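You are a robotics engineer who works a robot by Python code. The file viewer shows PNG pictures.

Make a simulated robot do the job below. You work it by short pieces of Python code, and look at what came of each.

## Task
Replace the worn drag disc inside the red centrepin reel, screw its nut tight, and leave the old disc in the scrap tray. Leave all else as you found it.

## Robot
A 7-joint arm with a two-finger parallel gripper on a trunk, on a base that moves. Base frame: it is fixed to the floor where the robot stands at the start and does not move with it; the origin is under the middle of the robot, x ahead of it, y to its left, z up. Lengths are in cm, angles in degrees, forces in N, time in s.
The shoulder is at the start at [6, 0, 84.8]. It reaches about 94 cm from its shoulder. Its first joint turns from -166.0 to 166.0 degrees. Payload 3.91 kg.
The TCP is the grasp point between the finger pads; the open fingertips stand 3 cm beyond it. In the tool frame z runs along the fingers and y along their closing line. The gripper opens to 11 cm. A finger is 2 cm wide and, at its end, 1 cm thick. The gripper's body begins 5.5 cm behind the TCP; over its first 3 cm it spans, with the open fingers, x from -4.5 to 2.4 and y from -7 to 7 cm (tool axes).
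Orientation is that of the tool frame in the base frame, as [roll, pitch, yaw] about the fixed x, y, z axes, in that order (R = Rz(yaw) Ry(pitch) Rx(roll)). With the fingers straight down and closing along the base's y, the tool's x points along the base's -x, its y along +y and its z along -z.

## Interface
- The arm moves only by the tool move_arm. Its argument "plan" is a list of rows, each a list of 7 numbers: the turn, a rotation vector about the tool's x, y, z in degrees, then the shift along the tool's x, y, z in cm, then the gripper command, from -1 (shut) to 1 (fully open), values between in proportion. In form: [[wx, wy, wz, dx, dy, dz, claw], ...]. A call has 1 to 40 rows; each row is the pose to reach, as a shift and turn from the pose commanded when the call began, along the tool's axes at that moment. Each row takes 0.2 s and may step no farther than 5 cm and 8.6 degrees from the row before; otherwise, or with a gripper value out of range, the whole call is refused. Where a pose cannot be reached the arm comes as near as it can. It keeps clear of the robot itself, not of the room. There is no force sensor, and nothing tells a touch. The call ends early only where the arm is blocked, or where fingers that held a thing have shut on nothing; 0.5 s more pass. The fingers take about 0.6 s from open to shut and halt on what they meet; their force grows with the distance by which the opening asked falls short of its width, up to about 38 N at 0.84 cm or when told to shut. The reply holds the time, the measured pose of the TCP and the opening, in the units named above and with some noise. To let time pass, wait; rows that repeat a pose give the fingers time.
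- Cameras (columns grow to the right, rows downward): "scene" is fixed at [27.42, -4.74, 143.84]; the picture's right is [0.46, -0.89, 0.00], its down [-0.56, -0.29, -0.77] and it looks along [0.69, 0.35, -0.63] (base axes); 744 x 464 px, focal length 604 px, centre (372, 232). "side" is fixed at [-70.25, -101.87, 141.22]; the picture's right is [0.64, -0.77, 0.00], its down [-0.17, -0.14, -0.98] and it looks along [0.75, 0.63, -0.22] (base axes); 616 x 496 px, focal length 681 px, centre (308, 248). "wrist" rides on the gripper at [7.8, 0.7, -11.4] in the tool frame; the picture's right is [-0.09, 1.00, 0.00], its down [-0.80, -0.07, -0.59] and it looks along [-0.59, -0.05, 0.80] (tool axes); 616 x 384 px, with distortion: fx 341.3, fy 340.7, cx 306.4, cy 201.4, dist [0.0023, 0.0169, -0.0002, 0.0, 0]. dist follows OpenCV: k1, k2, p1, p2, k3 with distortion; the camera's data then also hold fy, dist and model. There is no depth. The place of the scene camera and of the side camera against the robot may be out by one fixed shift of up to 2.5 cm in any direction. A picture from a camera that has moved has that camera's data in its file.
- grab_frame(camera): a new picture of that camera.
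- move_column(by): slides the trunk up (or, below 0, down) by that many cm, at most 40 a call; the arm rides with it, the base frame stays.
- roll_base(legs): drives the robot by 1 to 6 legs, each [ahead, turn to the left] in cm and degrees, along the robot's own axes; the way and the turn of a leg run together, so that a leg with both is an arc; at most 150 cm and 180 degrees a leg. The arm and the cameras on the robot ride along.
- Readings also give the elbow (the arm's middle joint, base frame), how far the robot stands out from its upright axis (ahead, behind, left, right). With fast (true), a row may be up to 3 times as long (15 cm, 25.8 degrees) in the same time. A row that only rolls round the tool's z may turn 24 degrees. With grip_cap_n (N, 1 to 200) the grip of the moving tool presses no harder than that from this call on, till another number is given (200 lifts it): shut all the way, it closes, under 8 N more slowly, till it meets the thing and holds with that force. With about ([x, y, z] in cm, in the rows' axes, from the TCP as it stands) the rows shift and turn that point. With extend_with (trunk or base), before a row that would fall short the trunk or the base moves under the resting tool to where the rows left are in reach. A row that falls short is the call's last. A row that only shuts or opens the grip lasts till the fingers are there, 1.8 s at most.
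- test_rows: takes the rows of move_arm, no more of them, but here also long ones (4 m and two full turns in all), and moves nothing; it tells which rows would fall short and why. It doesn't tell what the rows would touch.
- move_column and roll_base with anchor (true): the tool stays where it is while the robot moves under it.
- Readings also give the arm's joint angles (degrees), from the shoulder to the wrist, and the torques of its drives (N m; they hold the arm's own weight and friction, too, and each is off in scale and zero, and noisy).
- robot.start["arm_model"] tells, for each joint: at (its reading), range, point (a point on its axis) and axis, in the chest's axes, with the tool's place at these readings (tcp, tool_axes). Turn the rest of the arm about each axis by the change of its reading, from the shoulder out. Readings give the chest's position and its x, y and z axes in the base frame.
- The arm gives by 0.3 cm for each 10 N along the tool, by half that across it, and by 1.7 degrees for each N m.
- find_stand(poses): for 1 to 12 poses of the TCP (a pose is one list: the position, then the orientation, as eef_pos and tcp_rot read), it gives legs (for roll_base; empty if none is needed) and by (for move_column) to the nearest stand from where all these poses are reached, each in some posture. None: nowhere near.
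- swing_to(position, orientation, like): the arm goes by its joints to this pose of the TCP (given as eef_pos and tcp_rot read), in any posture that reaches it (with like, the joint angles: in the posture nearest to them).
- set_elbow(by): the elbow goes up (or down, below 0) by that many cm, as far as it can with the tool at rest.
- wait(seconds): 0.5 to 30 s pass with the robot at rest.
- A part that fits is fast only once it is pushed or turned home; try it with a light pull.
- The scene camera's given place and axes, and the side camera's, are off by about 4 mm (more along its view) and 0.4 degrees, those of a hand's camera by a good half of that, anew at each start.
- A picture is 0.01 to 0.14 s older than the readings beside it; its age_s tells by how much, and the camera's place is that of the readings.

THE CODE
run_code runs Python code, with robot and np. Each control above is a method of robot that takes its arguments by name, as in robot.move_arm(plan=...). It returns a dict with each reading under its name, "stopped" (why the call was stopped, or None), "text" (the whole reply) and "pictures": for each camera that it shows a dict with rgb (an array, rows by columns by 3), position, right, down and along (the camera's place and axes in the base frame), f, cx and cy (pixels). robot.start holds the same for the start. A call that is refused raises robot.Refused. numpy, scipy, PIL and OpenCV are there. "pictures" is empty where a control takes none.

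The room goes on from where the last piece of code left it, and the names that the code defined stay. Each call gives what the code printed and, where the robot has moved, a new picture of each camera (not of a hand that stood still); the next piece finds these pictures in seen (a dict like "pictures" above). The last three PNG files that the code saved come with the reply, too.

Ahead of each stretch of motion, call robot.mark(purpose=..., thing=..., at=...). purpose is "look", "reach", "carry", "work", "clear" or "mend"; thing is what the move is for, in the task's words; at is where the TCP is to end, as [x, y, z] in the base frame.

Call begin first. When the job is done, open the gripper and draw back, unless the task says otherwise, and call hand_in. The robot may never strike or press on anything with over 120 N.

Request:
begin()

```text
The code runs in /workdir/runs/start0.
clock: 0.0
eef_pos: [46.66, 17.06, 101.69]
tcp_rot: [-179.9, 0.0, 180.0]
finger_gap: 11.01
joint angles: [-12.1, 7.8, 12.2, 88.2, -1.6, 84.2, 24.3]
joint torques: [0.87, -12.19, 1.22, -8.86, 0.07, 0.04, -0.1]
elbow: [14.7, 2.5, 121.79]
trunk travel left (down, up): [-29.3, 31.7]
robot x, y, heading: [-0.08, -0.02, -0.1]
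stands out: [51.7, 25.0, 25.8, 25.8]
chest position: [-0.13, 0.05, 84.78]
chest axes: [[1.0, 0.0, 0.0], [0.0, 1.0, -0.0001], [0.0, 0.0001, 1.0]]
at 0 s; pictures: scene, wrist, side
```

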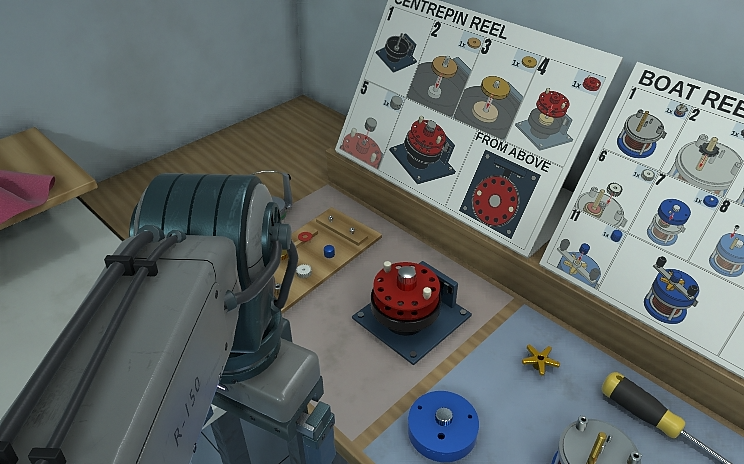

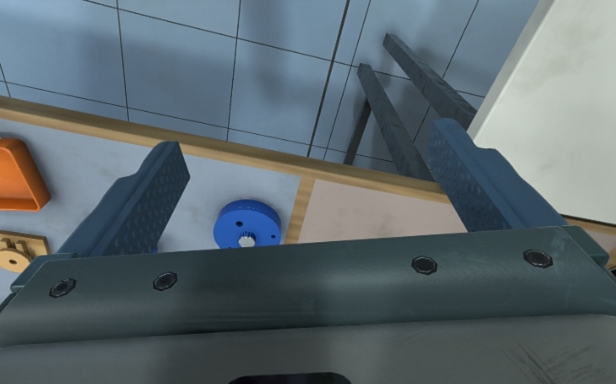

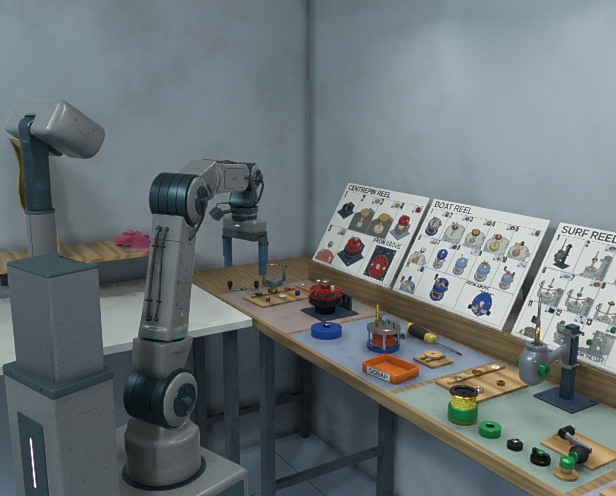

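```python
from PIL import Image
import cv2
print(robot.start.keys())
print(robot.start['text'])
print(robot.start['arm_model'])
P=robot.start['pictures']
for k,v in P.items():
    print(k,{a:b for a,b in v.items() if a!='rgb'})
def crop(pic,box,s,name):
    rgb=pic['rgb'] if isinstance(pic,dict) else pic
    im=Image.fromarray(np.asarray(rgb).astype(np.uint8)).crop(box)
    im=im.resize((int(im.width*s),int(im.height*s)),Image.LANCZOS); im.save(name)
crop(P['scene'],(325,0,635,260),4,'a.png')
crop(P['scene'],(250,170,500,380),5,'b.png')
crop(P['side'],(200,240,520,420),4,'c.png')
```

```text
dict_keys(['stopped', 'text', 'clock', 'eef_pos', 'tcp_rot', 'finger_gap', 'joint angles', 'joint torques', 'elbow', 'trunk travel left (down, up)', 'robot x, y, heading', 'stands out', 'chest position', 'chest axes', 'pictures', 'arm_model'])
clock: 0.0
eef_pos: [46.66, 17.06, 101.69]
tcp_rot: [-179.9, 0.0, 180.0]
finger_gap: 11.01
joint angles: [-12.1, 7.8, 12.2, 88.2, -1.6, 84.2, 24.3]
joint torques: [0.87, -12.19, 1.22, -8.86, 0.07, 0.04, -0.1]
elbow: [14.7, 2.5, 121.79]
trunk travel left (down, up): [-29.3, 31.7]
robot x, y, heading: [-0.08, -0.02, -0.1]
stands out: [51.7, 25.0, 25.8, 25.8]
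chest position: [-0.13, 0.05, 84.78]
chest axes: [[1.0, 0.0, 0.0], [0.0, 1.0, -0.0001], [0.0, 0.0001, 1.0]]
{'at': [-12.13, 7.81, 12.17, 88.15, -1.63, 84.21, 24.35], 'range': [[-164.0, 164.0], [-84.0, 118.0], [-147.0, 147.0], [2.0, 147.0], [-164.0, 164.0], [-115.0, 115.0], [-172.0, 172.0]], 'point': [[6.0, -0.01, -15.99], [6.0, -0.01, 0.01], [7.51, 0.31, 11.3], [14.45, 2.62, 37.15], [25.0, 7.27, 39.78], [46.57, 17.04, 37.39], [46.57, 17.04, 30.39]], 'axis': [[0.0, 0.0001, -1.0], [-0.2101, 0.9777, 0.0001], [0.1328, 0.0284, 0.9907], [-0.4096, 0.9118, 0.0287], [0.9063, 0.4104, -0.1007], [-0.4124, 0.911, 0.0004], [0.0001, 0.0005, -1.0]], 'slides': [False, False, False, False, False, False, False], 'tcp': [46.57, 17.05, 16.89], 'tool_axes': [[-1.0, -0.0002, -0.0001], [-0.0002, 1.0, 0.0005], [0.0001, 0.0005, -1.0]]}
scene {'position': array([ 27.42,  -4.74, 143.84]), 'right': array([ 0.4578, -0.8891,  0.    ]), 'down': array([-0.5641, -0.2905, -0.7729]), 'along': array([ 0.6872,  0.3538, -0.6345]), 'f': 603.5, 'cx': 372.0, 'cy': 232.0, 'age_s': 0.075}
wrist {'position': array([ 38.84,  17.74, 112.92]), 'right': array([8.960e-02, 9.959e-01, 9.000e-04]), 'down': array([ 0.8014, -0.0727,  0.5938]), 'along': array([ 0.5914, -0.0525, -0.8046]), 'f': 341.3, 'cx': 306.4, 'cy': 201.4, 'fy': 340.7, 'dist': array([ 0.0023,  0.0169, -0.0002,  0.    ,  0.    ]), 'model': 'radial', 'age_s': 0.045}
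side {'position': array([ -70.25, -101.87,  141.22]), 'right': array([ 0.6409, -0.7677,  0.    ]), 'down': array([-0.1686, -0.1407, -0.9756]), 'along': array([ 0.7489,  0.6252, -0.2196]), 'f': 681.4, 'cx': 308.0, 'cy': 248.0, 'age_s': 0.1}
at 0 s; pictures: a.png, b.png, c.png
```

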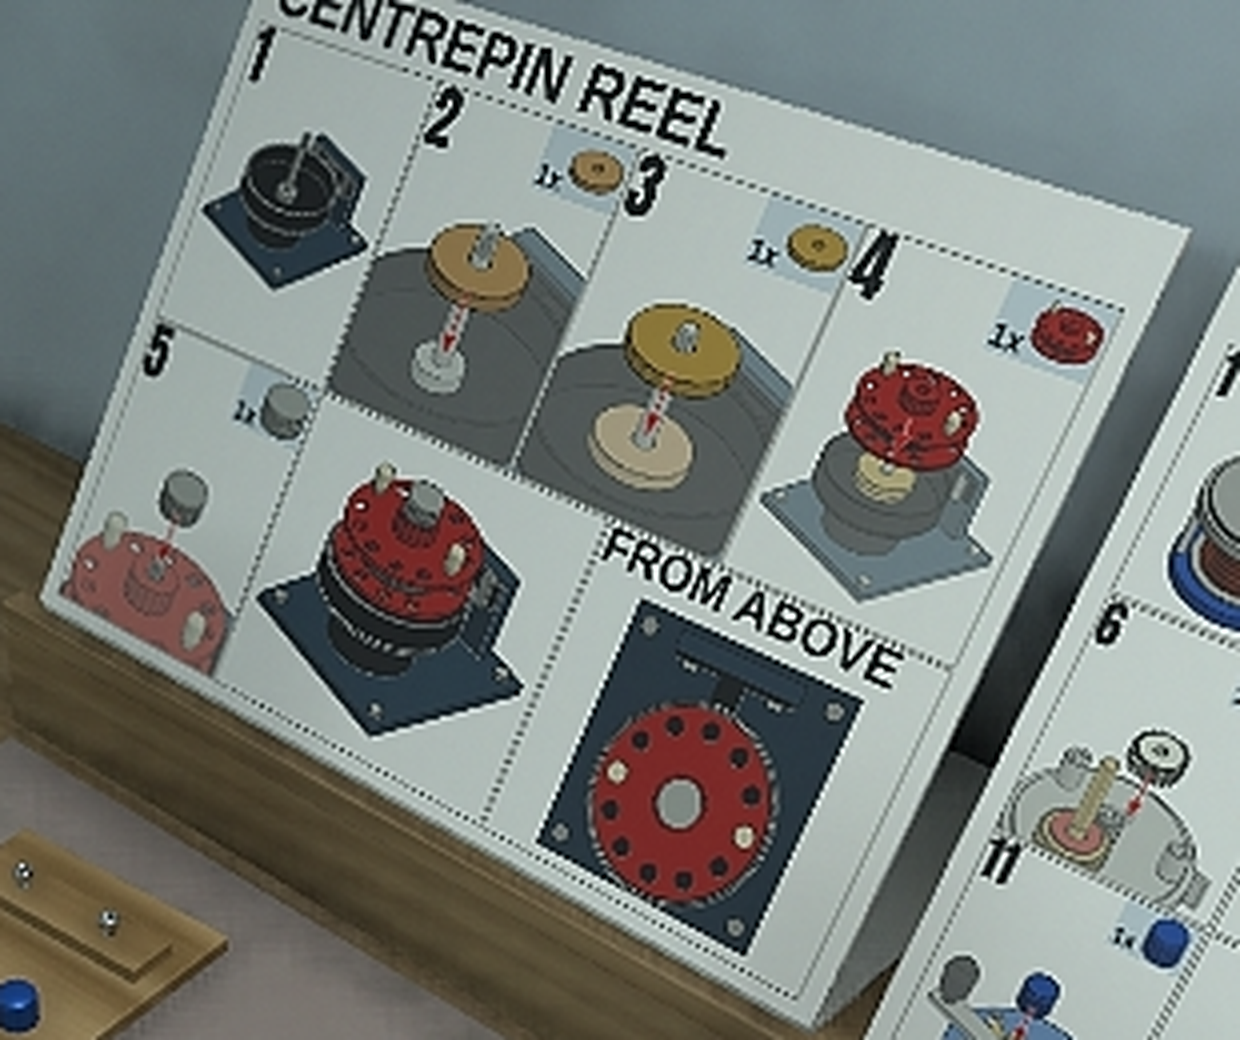

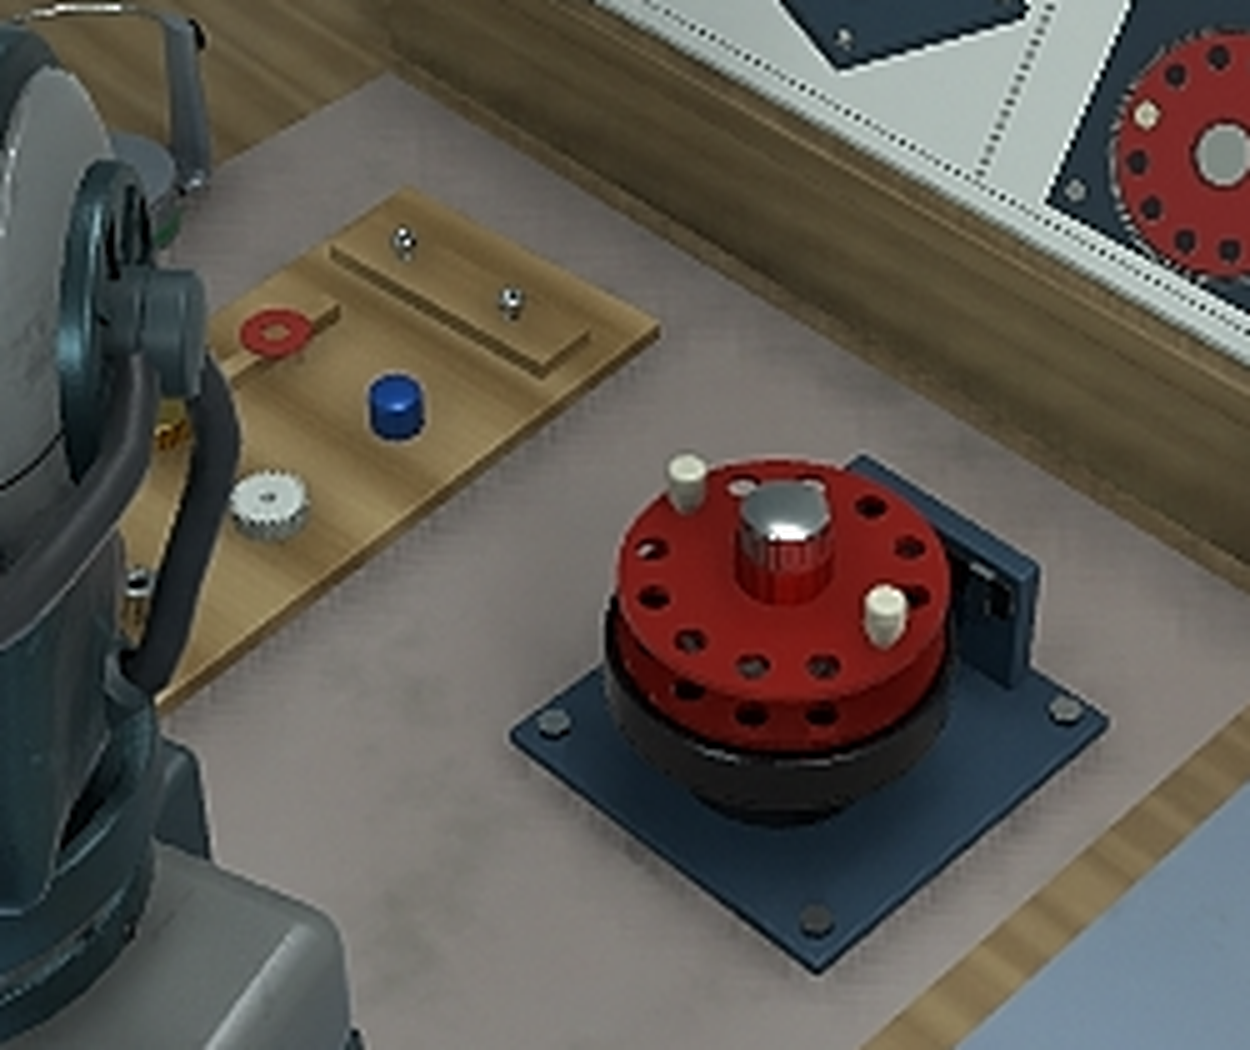

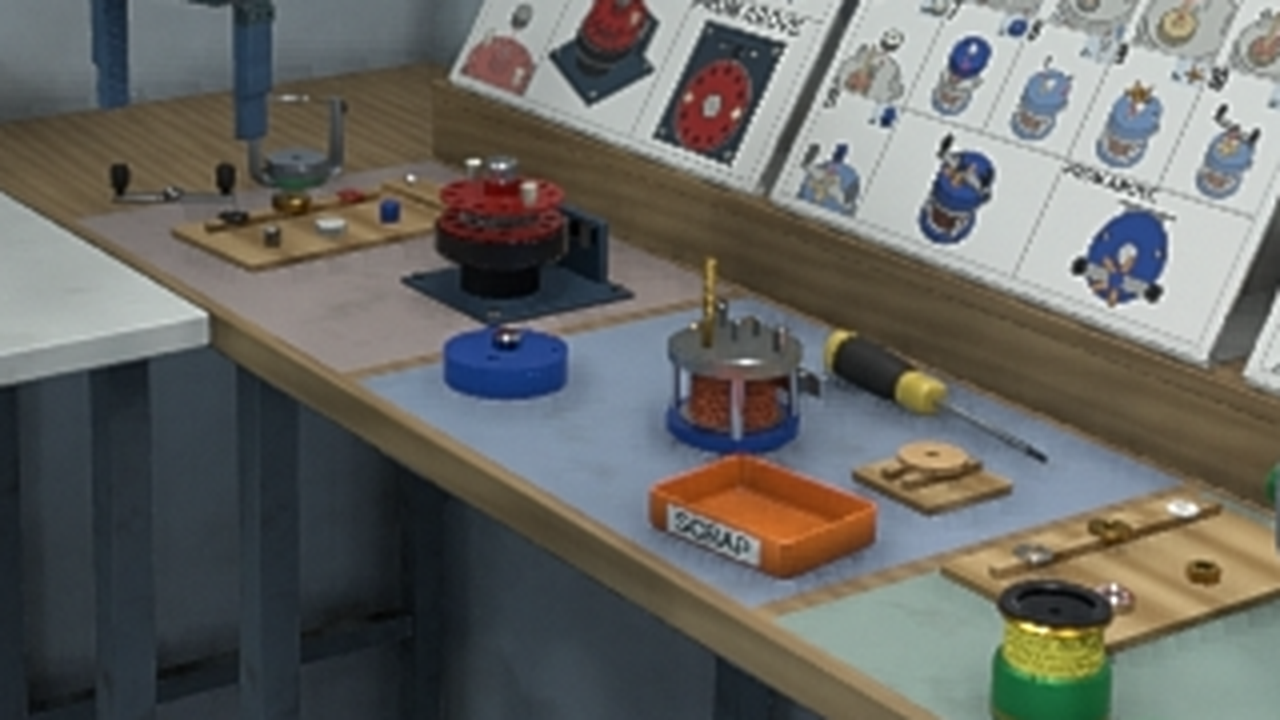

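```python
from scipy.spatial.transform import Rotation as Rot, Slerp
def avg(cam,n=6):
    ims=[];p=None
    for i in range(n):
        r=robot.grab_frame(camera=cam); p=r['pictures'][cam]; ims.append(p['rgb'].astype(float))
    p=dict(p); p['rgb']=np.clip(np.mean(ims,0)+.5,0,255).astype(np.uint8); return p
def ray(p,u,v):
    if 'dist' in p:
        K=np.array([[p['f'],0,p['cx']],[0,p['fy'],p['cy']],[0,0,1]])
        x,y=cv2.undistortPoints(np.array([[[u,v]]],float),K,np.array(p['dist']))[0,0]
    else:
        x=(u-p['cx'])/p['f']; y=(v-p['cy'])/p['f']
    d=x*np.array(p['right'])+y*np.array(p['down'])+np.array(p['along'])
    return np.array(p['position'],float),d/np.linalg.norm(d)
def proj(p,X):
    X=np.atleast_2d(np.array(X,float))-np.array(p['position'])
    c=np.stack([X@p['right'],X@p['down'],X@p['along']],1)
    x=c[:,0]/c[:,2];y=c[:,1]/c[:,2]
    if 'dist' in p:
        k1,k2,p1,p2,k3=p['dist'];r2=x*x+y*y;g=1+k1*r2+k2*r2**2+k3*r2**3
        x,y=x*g+2*p1*x*y+p2*(r2+2*x*x),y*g+p1*(r2+2*y*y)+2*p2*x*y
    return np.stack([p['f']*x+p['cx'],p.get('fy',p['f'])*y+p['cy']],1).squeeze()
def onz(p,u,v,z):
    o,d=ray(p,u,v); return o+d*(z-o[2])/d[2]
def tri(obs):
    A=np.zeros((3,3));b=np.zeros(3);rs=[]
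    for p,u,v in obs:
        o,d=ray(p,u,v);M=np.eye(3)-np.outer(d,d);A+=M;b+=M@o;rs.append((o,M))
    X=np.linalg.solve(A,b); return X.round(2),[round(float(np.linalg.norm(M@(X-o))),2) for o,M in rs]
S0=avg('scene');D0=avg('side');W0=avg('wrist')
r=robot.grab_frame(camera='wrist');print(r['text'])
print('nut top',tri([(S0,407,272),(D0,325,280.8)]))
print('base front corner',tri([(S0,413.6,363.5),(D0,323,321)]))
print('base left corner',tri([(S0,352,317),(D0,300.5,310)]))
print('base right corner',tri([(S0,471.8,314),(D0,358,313)]))
print('blue knob',tri([(S0,444,414),(D0,326.5,323)]),tri([(S0,444,414),(W0,247,242)]))
crop(D0,(350,320,470,400),10,'a.png')
crop(W0,(0,90,320,290),4,'b.png')
crop(D0,(290,265,370,345),12,'c.png')
```

```text
taken
nut top (array([82.47, 18.63, 87.65]), [0.37, 0.37])
base front corner (array([76.19, 14.34, 77.71]), [0.34, 0.34])
base left corner (array([79.83, 25.93, 77.7 ]), [0.36, 0.36])
base right corner (array([88.  , 10.37, 78.07]), [0.43, 0.43])
blue knob (array([68.73,  7.14, 80.67]), [0.36, 0.36]) (array([69.69,  7.07, 79.42]), [0.17, 0.17])
at 0 s; pictures: a.png, b.png, c.png
```

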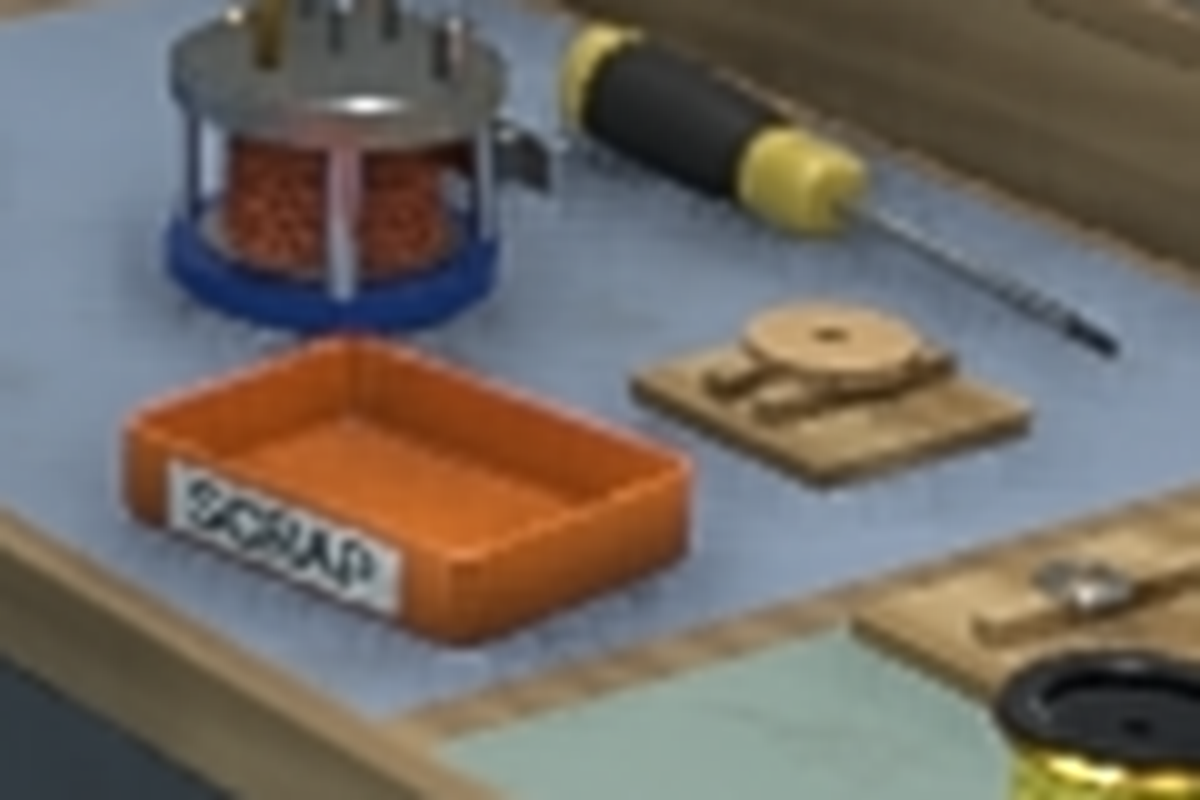

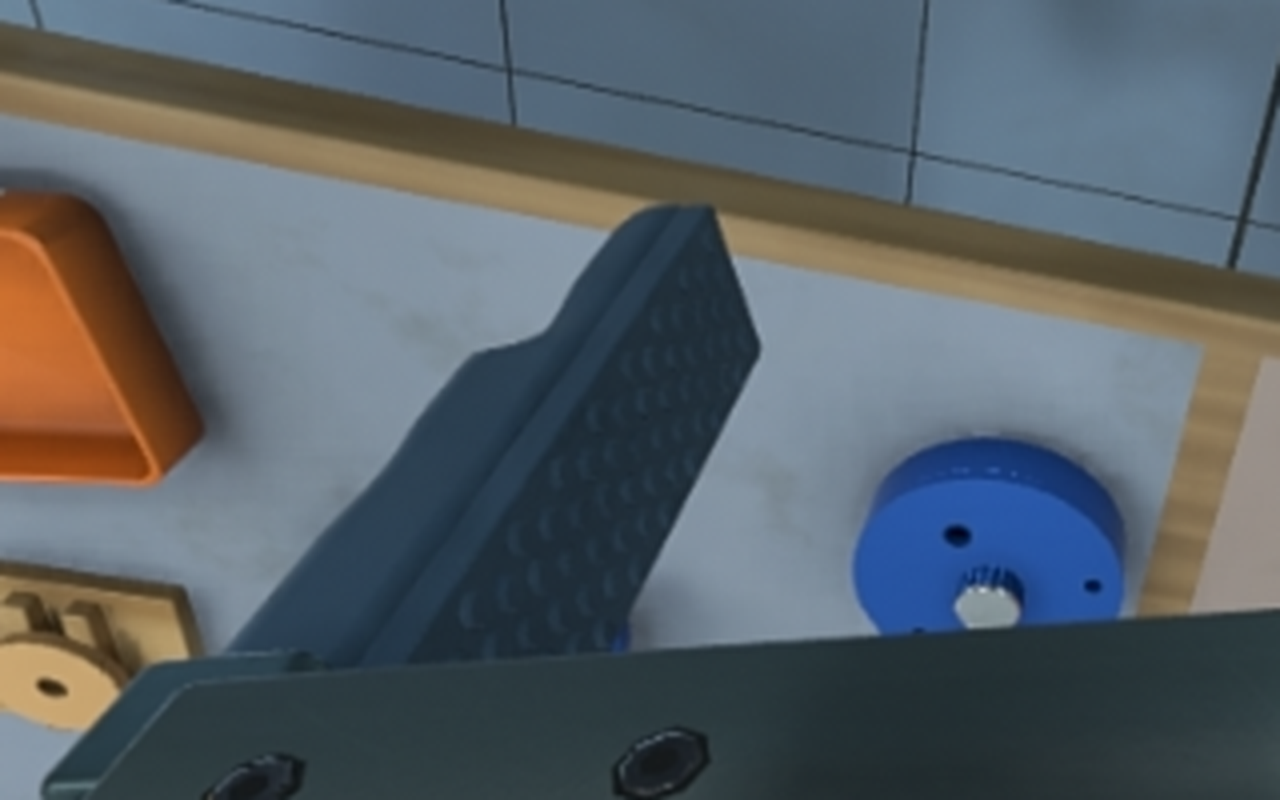

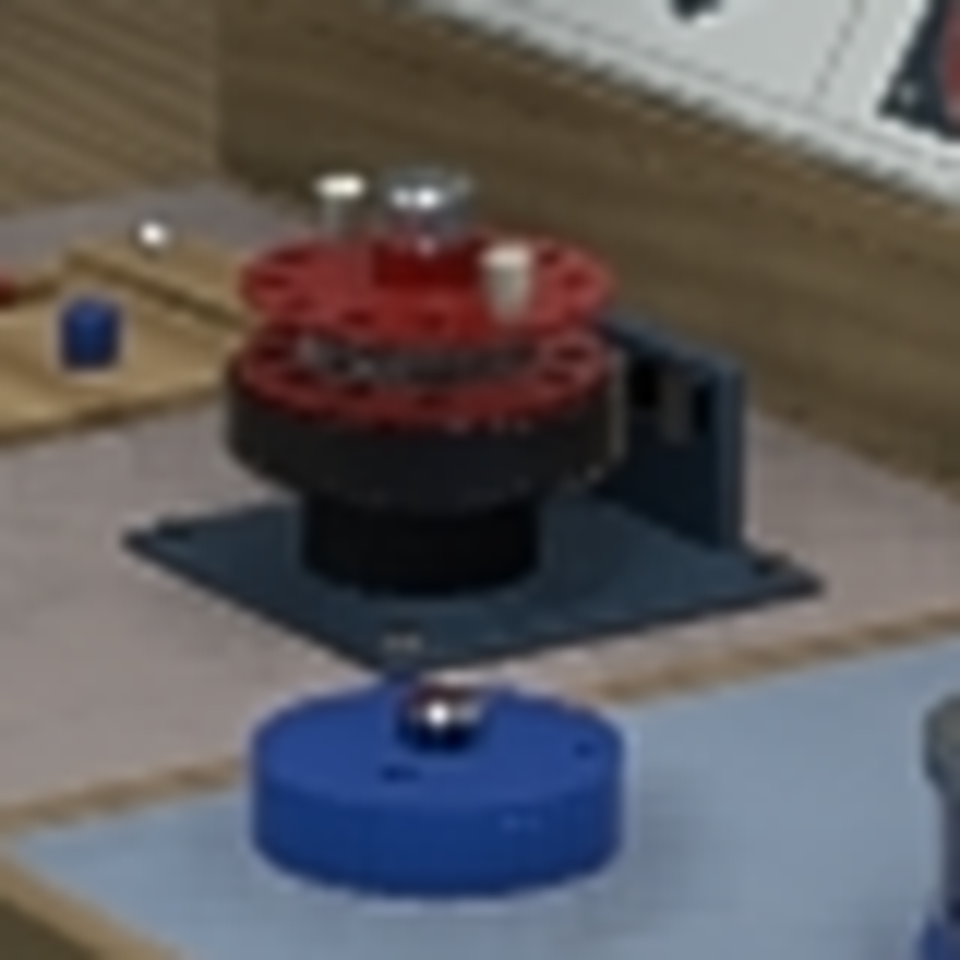

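```python
print('new disc',tri([(W0,13,261.6),(D0,433,353.3)]))
print('mat corner',tri([(W0,301,176),(D0,290.5,335.5)]), tri([(W0,301,176),(S0,364,450)]),tri([(D0,290.5,335.5),(S0,364,450)]))
print('pink corner',tri([(W0,315.5,179.5),(S0,352,441)]))
for z in (76,77):
    print(z)
    for n,(u,v) in dict(e1=(0,108),e2=(300,168),e3=(440,192),wt=(470,140),wt2=(555,0),wt3=(616,222)).items(): print(n,onz(W0,u,v,z).round(1))
for n,(u,v) in dict(l1=(363,66),l2=(390,36)).items(): print(n,onz(W0,u,v,0).round(1))
for n,(u,v) in dict(t1=(362,363),t2=(385,353),t3=(419.5,366),t4=(395,376.5)).items(): print(n,onz(D0,u,v,79.6).round(1))
for n,(u,v) in dict(wt=(252,319),wt2=(100,347),e=(530,494)).items(): print(n,onz(D0,u,v,77.4).round(1))
def topview(p,z,x0,x1,y0,y1,s=12):
    xs=np.arange(x1,x0,-1/s);ys=np.arange(y1,y0,-1/s)
    Y,X=np.meshgrid(ys,xs);uv=proj(p,np.stack([X.ravel(),Y.ravel(),np.full(X.size,z)],1))
    im=cv2.remap(p['rgb'],(uv[:,0].reshape(X.shape)-.5).astype('f4'),(uv[:,1].reshape(X.shape)-.5).astype('f4'),cv2.INTER_CUBIC).copy()
    return im
def grid(im,x0,x1,y0,y1,s,step=10):
    for x in np.arange(np.ceil(x0/step)*step,x1,step):
        r=int(round((x1-x)*s));cv2.line(im,(0,r),(im.shape[1],r),(255,255,0),1);cv2.putText(im,'%g'%x,(2,r-2),0,.5,(255,255,0))
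    for y in np.arange(np.ceil(y0/step)*step,y1,step):
        c=int(round((y1-y)*s));cv2.line(im,(c,0),(c,im.shape[0]),(255,255,0),1);cv2.putText(im,'%g'%y,(c+2,12),0,.5,(255,255,0))
    return im
Image.fromarray(grid(topview(S0,77.4,40,115,-20,70),40,115,-20,70,12)).save('a.png')
Image.fromarray(grid(topview(D0,77.4,10,105,-50,60,10),10,105,-50,60,10)).save('b.png')
print(robot.find_stand(poses=[[83,18.6,89,180,0,180],[83,18.6,102,180,0,180],[69,-23,80,180,0,163],[58,-20,82,180,0,163],[72,26,79,180,0,163]]))
```

```text
new disc (array([ 69.52, -25.03,  79.82]), [0.19, 0.19])
mat corner (array([61.67, 14.88, 76.92]), [0.35, 0.35]) (array([63.35, 14.95, 74.33]), [0.35, 0.35]) (array([62.05, 14.45, 77.16]), [0.27, 0.27])
pink corner (array([63.72, 16.83, 74.66]), [0.23, 0.23])
76
e1 [ 50.1 -17.2  76. ]
e2 [60.7 15.  76. ]
e3 [66. 33. 76.]
wt [58.7 35.5 76. ]
wt2 [44.9 40.4 76. ]
wt3 [73.4 57.9 76. ]
77
e1 [ 49.8 -16.3  77. ]
e2 [60.1 15.1 77. ]
e3 [65.3 32.6 77. ]
wt [58.2 35.  77. ]
wt2 [44.7 39.8 77. ]
wt3 [72.5 56.8 77. ]
l1 [70.1 33.1  0. ]
l2 [62.1 41.1  0. ]
t1 [ 53.4 -15.2  79.6]
t2 [ 62.2 -15.8  79.6]
t3 [ 60.5 -26.5  79.6]
t4 [ 51.7 -25.4  79.6]
wt [64.6 32.  77.4]
wt2 [23.1 46.3 77.4]
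e [ 29.8 -65.7  77.4]
{'stopped': None, 'text': 'legs: [[0.0, 18.4], [23.72, 0.0], [0.0, -18.4]]\nby: 20.0', 'legs': [[0.0, 18.4], [23.72, 0.0], [0.0, -18.4]], 'by': 20.0, 'pictures': {}}
at 0 s; pictures: scene, wrist, side, a.png, b.png
```

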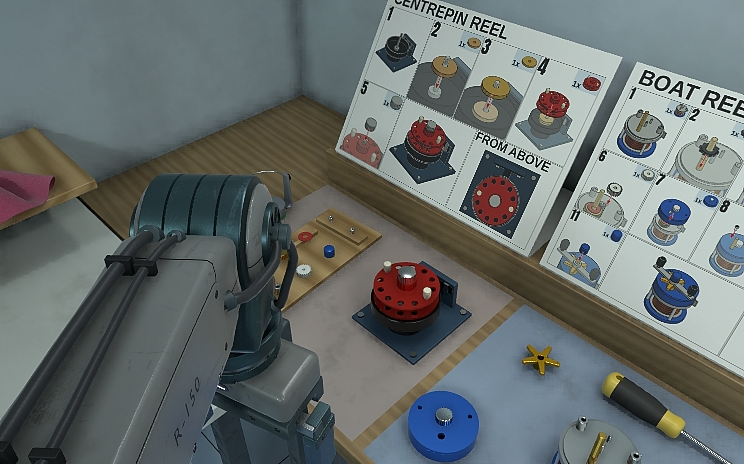

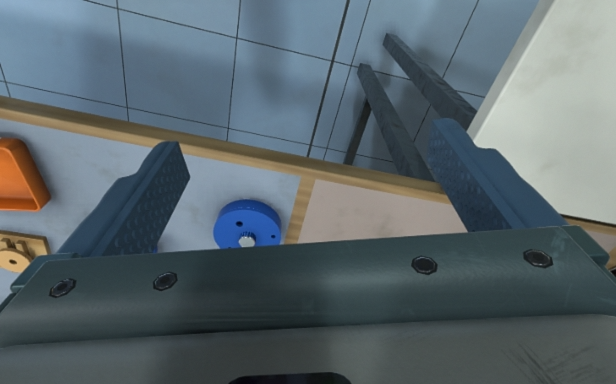

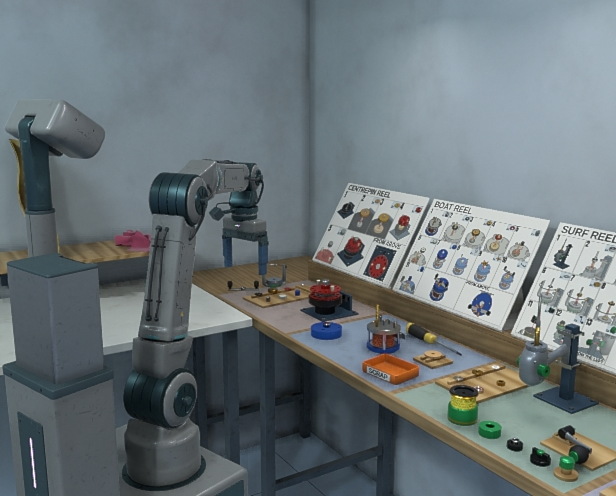

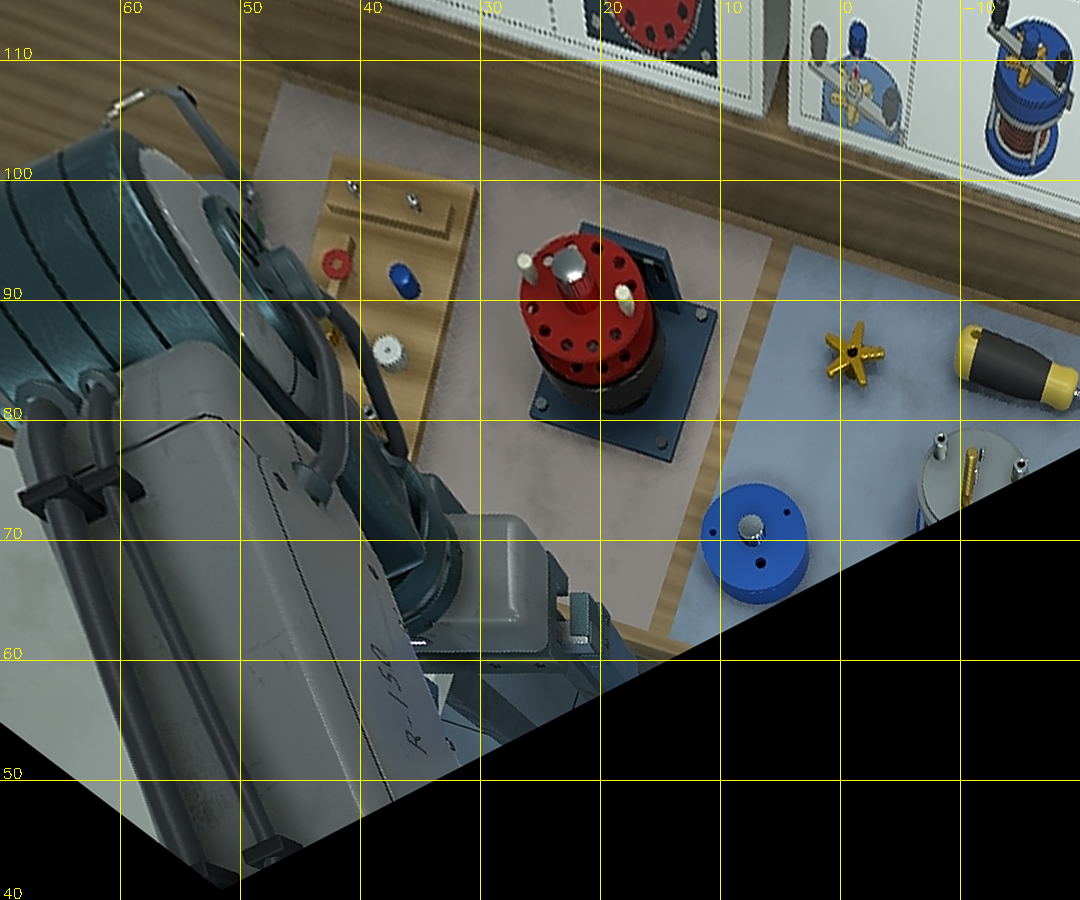

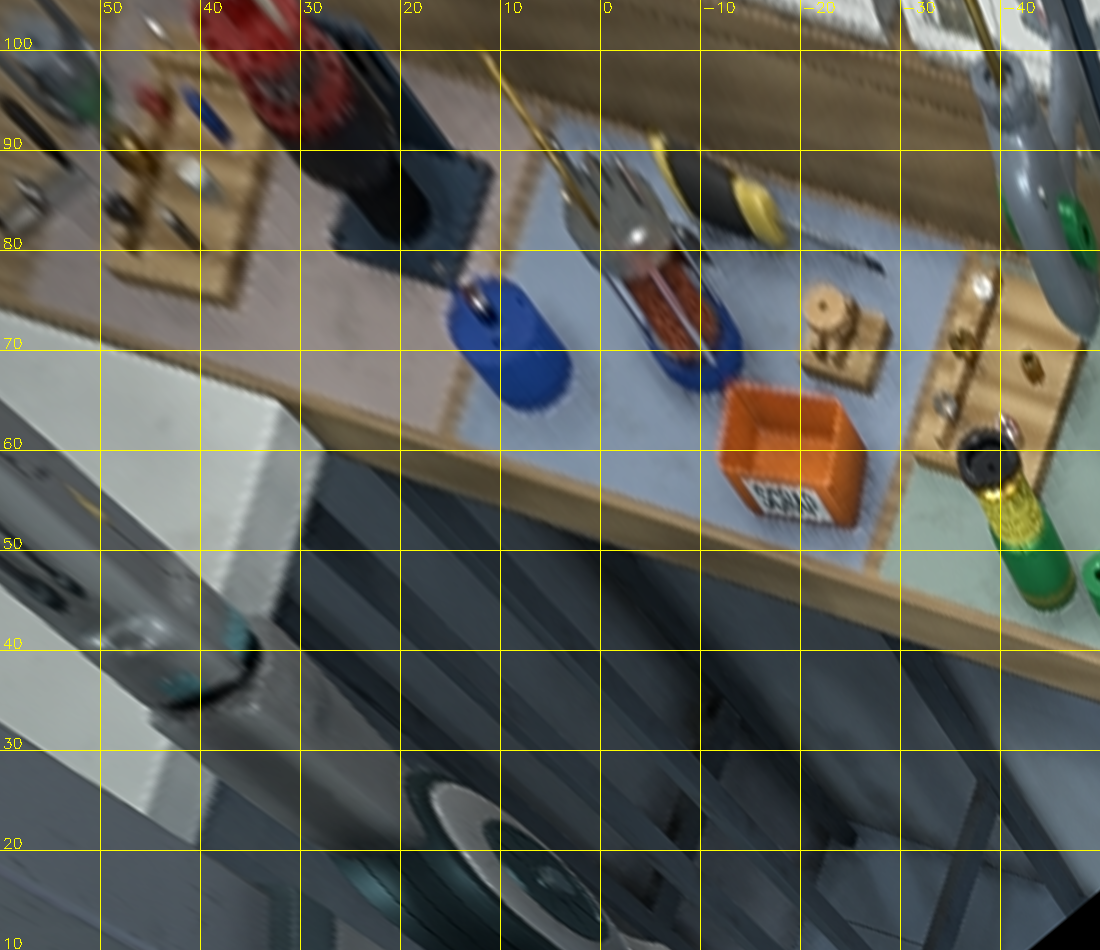

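```python
from scipy.optimize import least_squares
AM=robot.start['arm_model']
def fk(q,chest=(0,0,84.8),head=0):
    T=np.eye(4);pts=[]
    for i in range(7):
        a=np.array(AM['axis'][i]);a=a/np.linalg.norm(a);p=np.array(AM['point'][i])
        pts.append((T@np.r_[p,1])[:3])
        R=Rot.from_rotvec(a*np.radians(q[i]-AM['at'][i])).as_matrix()
        M=np.eye(4);M[:3,:3]=R;M[:3,3]=p-R@p;T=T@M
    H=Rot.from_euler('z',head,degrees=True).as_matrix()
    tcp=H@(T@np.r_[AM['tcp'],1])[:3]+chest
    return tcp,H@T[:3,:3]@np.array(AM['tool_axes']).T,np.array(pts)@H.T+chest
def Rdown(yaw): return Rot.from_euler('xyz',[180,0,yaw],degrees=True).as_matrix()
def ik(pos,yaw,q3,chest,q0=None):
    q0=np.array(AM['at'] if q0 is None else q0,float)
    def f(q):
        t,R,_=fk(q,chest);return np.r_[t-pos,Rot.from_matrix(R.T@Rdown(yaw)).as_rotvec()*50,(q[2]-q3)*.1]
    s=least_squares(f,q0);return s.x,s.cost
def segd(a,b,c,d):
    t=np.linspace(0,1,60)[:,None];A=a+(b-a)*t;B=c+(d-c)*t
    return np.linalg.norm(A[:,None]-B[None],axis=2).min()
for ch in [(22,0,84.8),(22,0,95)]:
  for q3 in (-60,-45,-30,0,12,30,45,60):
    q,c=ik(np.array([83,18.6,89]),180,q3,np.array(ch));t,R,pts=fk(q,ch)
    print(ch,q.round(0),round(c,3),pts[3].round(0),round(segd(pts[3],pts[5],S0['position'],np.array([82.5,18.6,86])),1))
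def circ(c,r,n=90):
    a=np.linspace(0,2*np.pi,n);return np.c_[c[0]+r*np.cos(a),c[1]+r*np.sin(a),np.full(n,c[2])]
def overlay(p,box,s,curves,name,off=0.0):
    im=np.array(Image.fromarray(p['rgb']).crop(box).resize(((box[2]-box[0])*s,(box[3]-box[1])*s),Image.BICUBIC))
    for C in curves:
        uv=(np.atleast_2d(proj(p,C))+off-np.array(box[:2]))*s
        for u,v in uv: cv2.circle(im,(int(u),int(v)),1,(0,255,0),-1)
    Image.fromarray(im).save(name)
c=onz(S0,407,272.2,87.65);print(c)
overlay(S0,(360,250,460,345),11,[circ(c,1.2,40),circ(c-[0,0,1.2],1.2,40),circ(c-[0,0,2.6],1.3,40),circ(c-[0,0,2.6],4.6),circ(c-[0,0,4.8],4.6)],'a.png')
crop(S0,(400,15,545,160),8,'b.png')
crop(S0,(335,85,465,190),9,'c.png')
```

```text
(22, 0, 84.8) [-51.  44. -60.  73.  37.  83.  -5.] 0.0 [ 48.  20. 111.] 9.6
(22, 0, 84.8) [-45.  38. -45.  73.  27.  79.   1.] 0.0 [ 48.  16. 113.] 8.2
(22, 0, 84.8) [-37.  35. -30.  73.  17.  76.   7.] 0.0 [ 49.  13. 114.] 6.4
(22, 0, 84.8) [-19.  32.  -0.  73.  -0.  75.  19.] 0.0 [ 50.   7. 115.] 2.0
(22, 0, 84.8) [-11.  32.  12.  73.  -7.  75.  23.] 0.0 [ 51.   5. 115.] 0.3
(22, 0, 84.8) [ -1.  35.  30.  73. -17.  76.  30.] 0.0 [ 52.   2. 114.] 2.9
(22, 0, 84.8) [  7.  38.  45.  73. -27.  79.  36.] 0.0 [ 54.  -1. 113.] 5.1
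(22, 0, 84.8) [ 14.  44.  60.  73. -37.  83.  43.] 0.0 [ 56.  -4. 111.] 7.0
(22, 0, 95) [-53.  51. -60.  83.  45.  72. -11.] 0.0 [ 49.  23. 118.] 12.8
(22, 0, 95) [-46.  44. -45.  83.  32.  67.  -4.] 0.0 [ 50.  19. 120.] 11.8
(22, 0, 95) [-38.  40. -30.  83.  21.  63.   4.] 0.0 [ 50.  15. 122.] 10.0
(22, 0, 95) [-19.  37.   0.  83.  -0.  61.  19.] 0.0 [ 52.   8. 123.] 5.2
(22, 0, 95) [-11.  37.  12.  83.  -8.  61.  24.] 0.0 [ 53.   6. 123.] 4.5
(22, 0, 95) [  0.  40.  30.  83. -21.  63.  33.] 0.0 [ 55.   2. 122.] 6.0
(22, 0, 95) [  9.  44.  45.  83. -32.  67.  41.] 0.0 [ 56.  -2. 120.] 8.7
(22, 0, 95) [ 16.  51.  60.  83. -45.  72.  49.] 0.0 [ 58.  -5. 118.] 10.5
[82.8065001  18.43162614 87.65      ]
at 0 s; pictures: a.png, b.png, c.png
```

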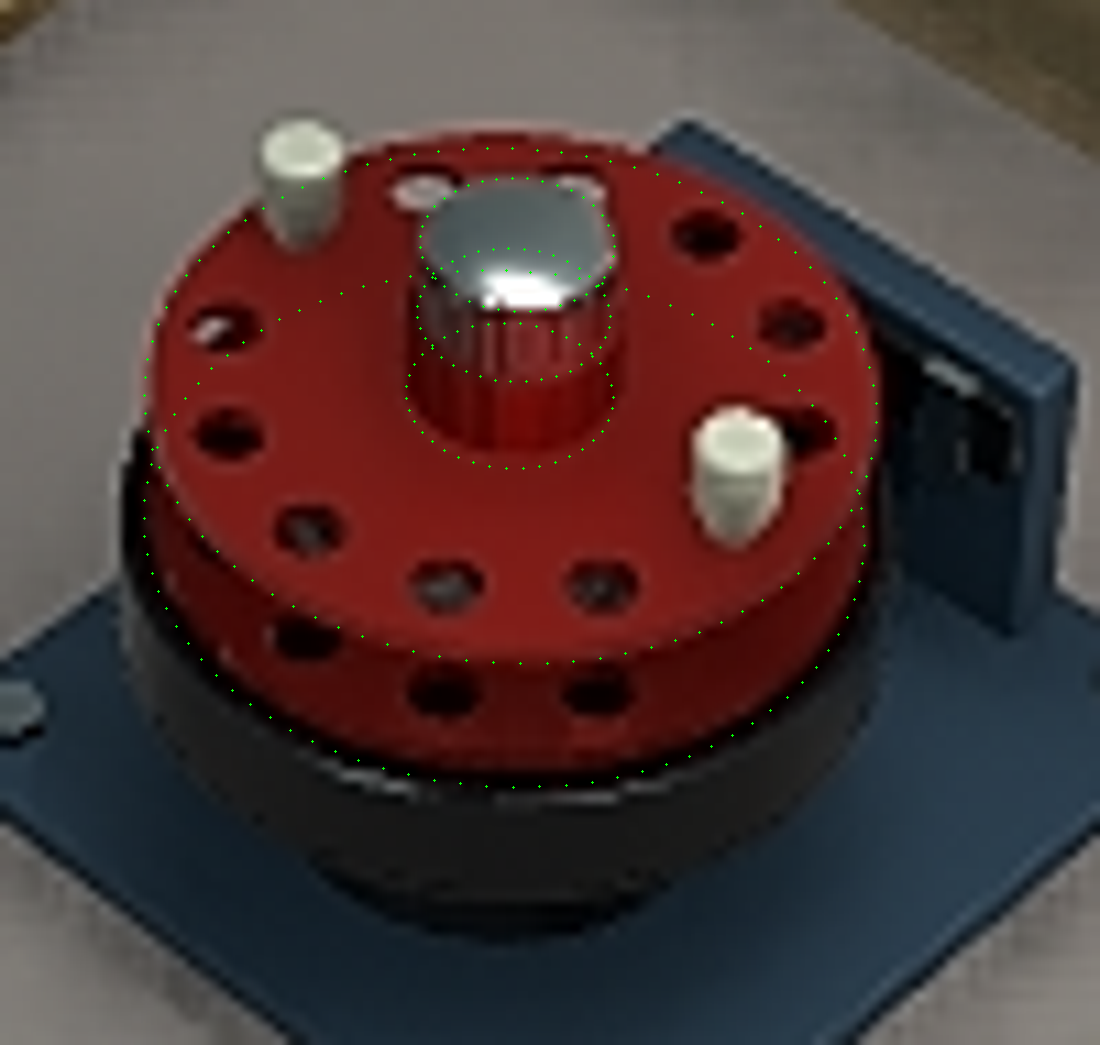

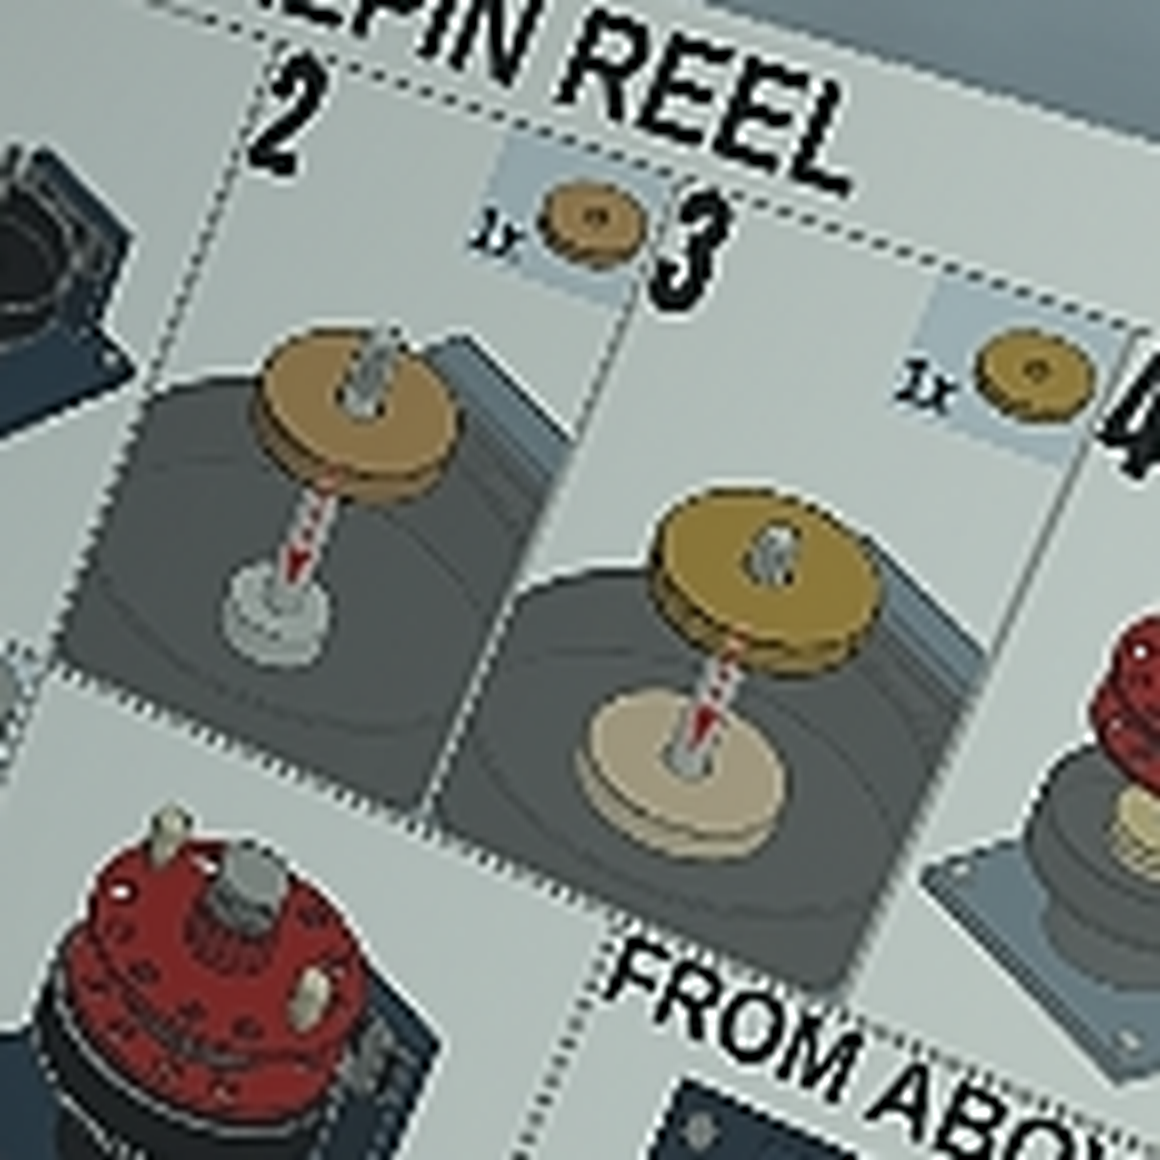

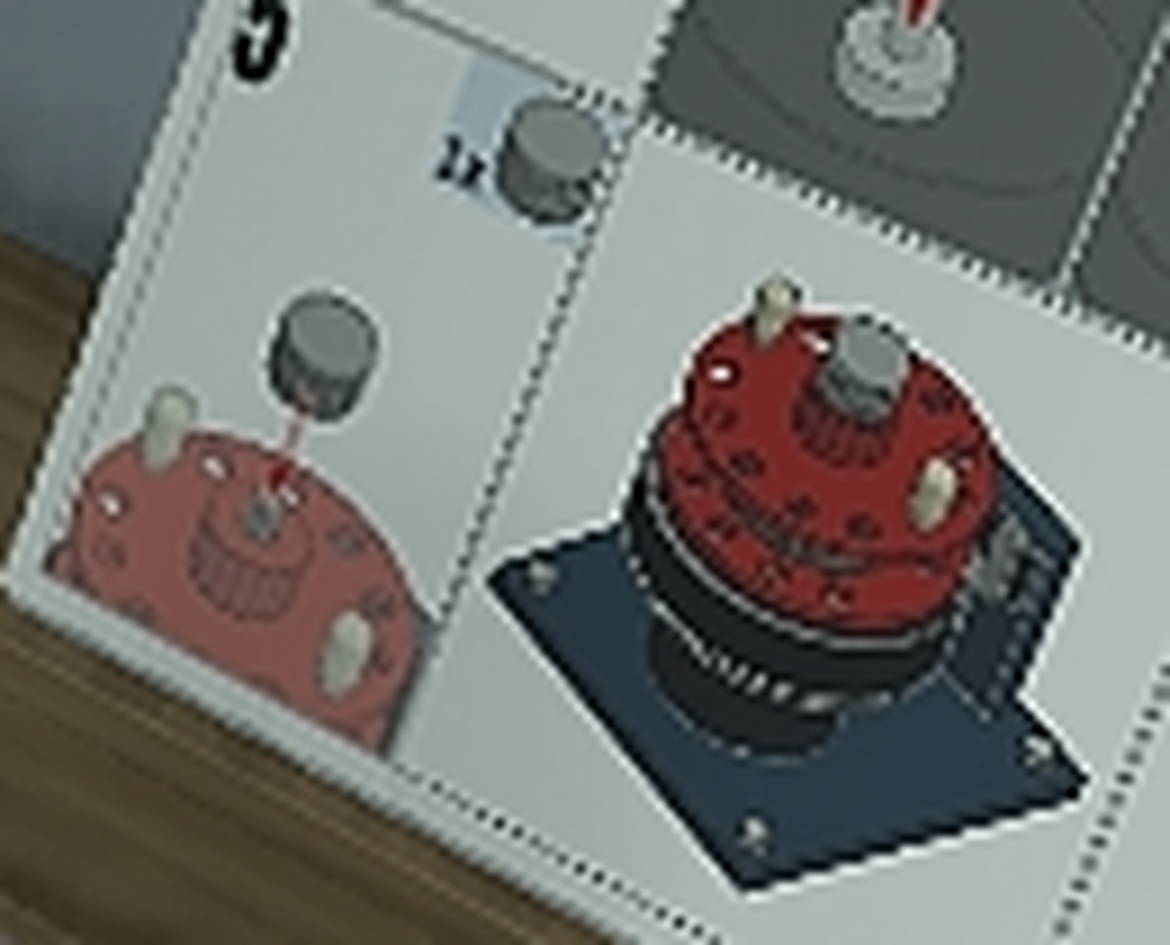

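```python
robot.mark(purpose='reach',thing='nut of the red centrepin reel',at=[68.7,17,101.7])
r=robot.roll_base(legs=[[22,0]]);print(r['text'])
W1=avg('wrist');print({a:b for a,b in W1.items() if a!='rgb'})
crop(W1,(0,0,616,280),2.4,'a.png')
```

```text
clock: 1.8
eef_pos: [68.03, 17.13, 101.68]
tcp_rot: [-179.9, 0.0, 180.0]
finger_gap: 11.01
joint angles: [-12.1, 7.8, 12.2, 88.1, -1.6, 84.2, 24.3]
joint torques: [0.73, -12.15, 1.25, -8.61, 0.04, -0.03, -0.1]
elbow: [36.09, 2.46, 121.82]
trunk travel left (down, up): [-29.3, 31.7]
robot x, y, heading: [21.58, 0.47, 0.1]
stands out: [51.7, 25.0, 25.8, 25.8]
chest position: [21.6, -0.01, 84.72]
chest axes: [[1.0, 0.0, -0.0002], [0.0, 1.0, -0.0001], [0.0002, 0.0001, 1.0]]
{'position': array([ 60.5 ,  17.73, 112.94]), 'right': array([8.770e-02, 9.961e-01, 2.000e-04]), 'down': array([ 0.8016, -0.0707,  0.5937]), 'along': array([ 0.5914, -0.0519, -0.8047]), 'f': 341.3, 'cx': 306.4, 'cy': 201.4, 'fy': 340.7, 'dist': array([ 0.0023,  0.0169, -0.0002,  0.    ,  0.    ]), 'model': 'radial', 'age_s': 0.024}
at 2 s; pictures: scene, wrist, side, a.png
```

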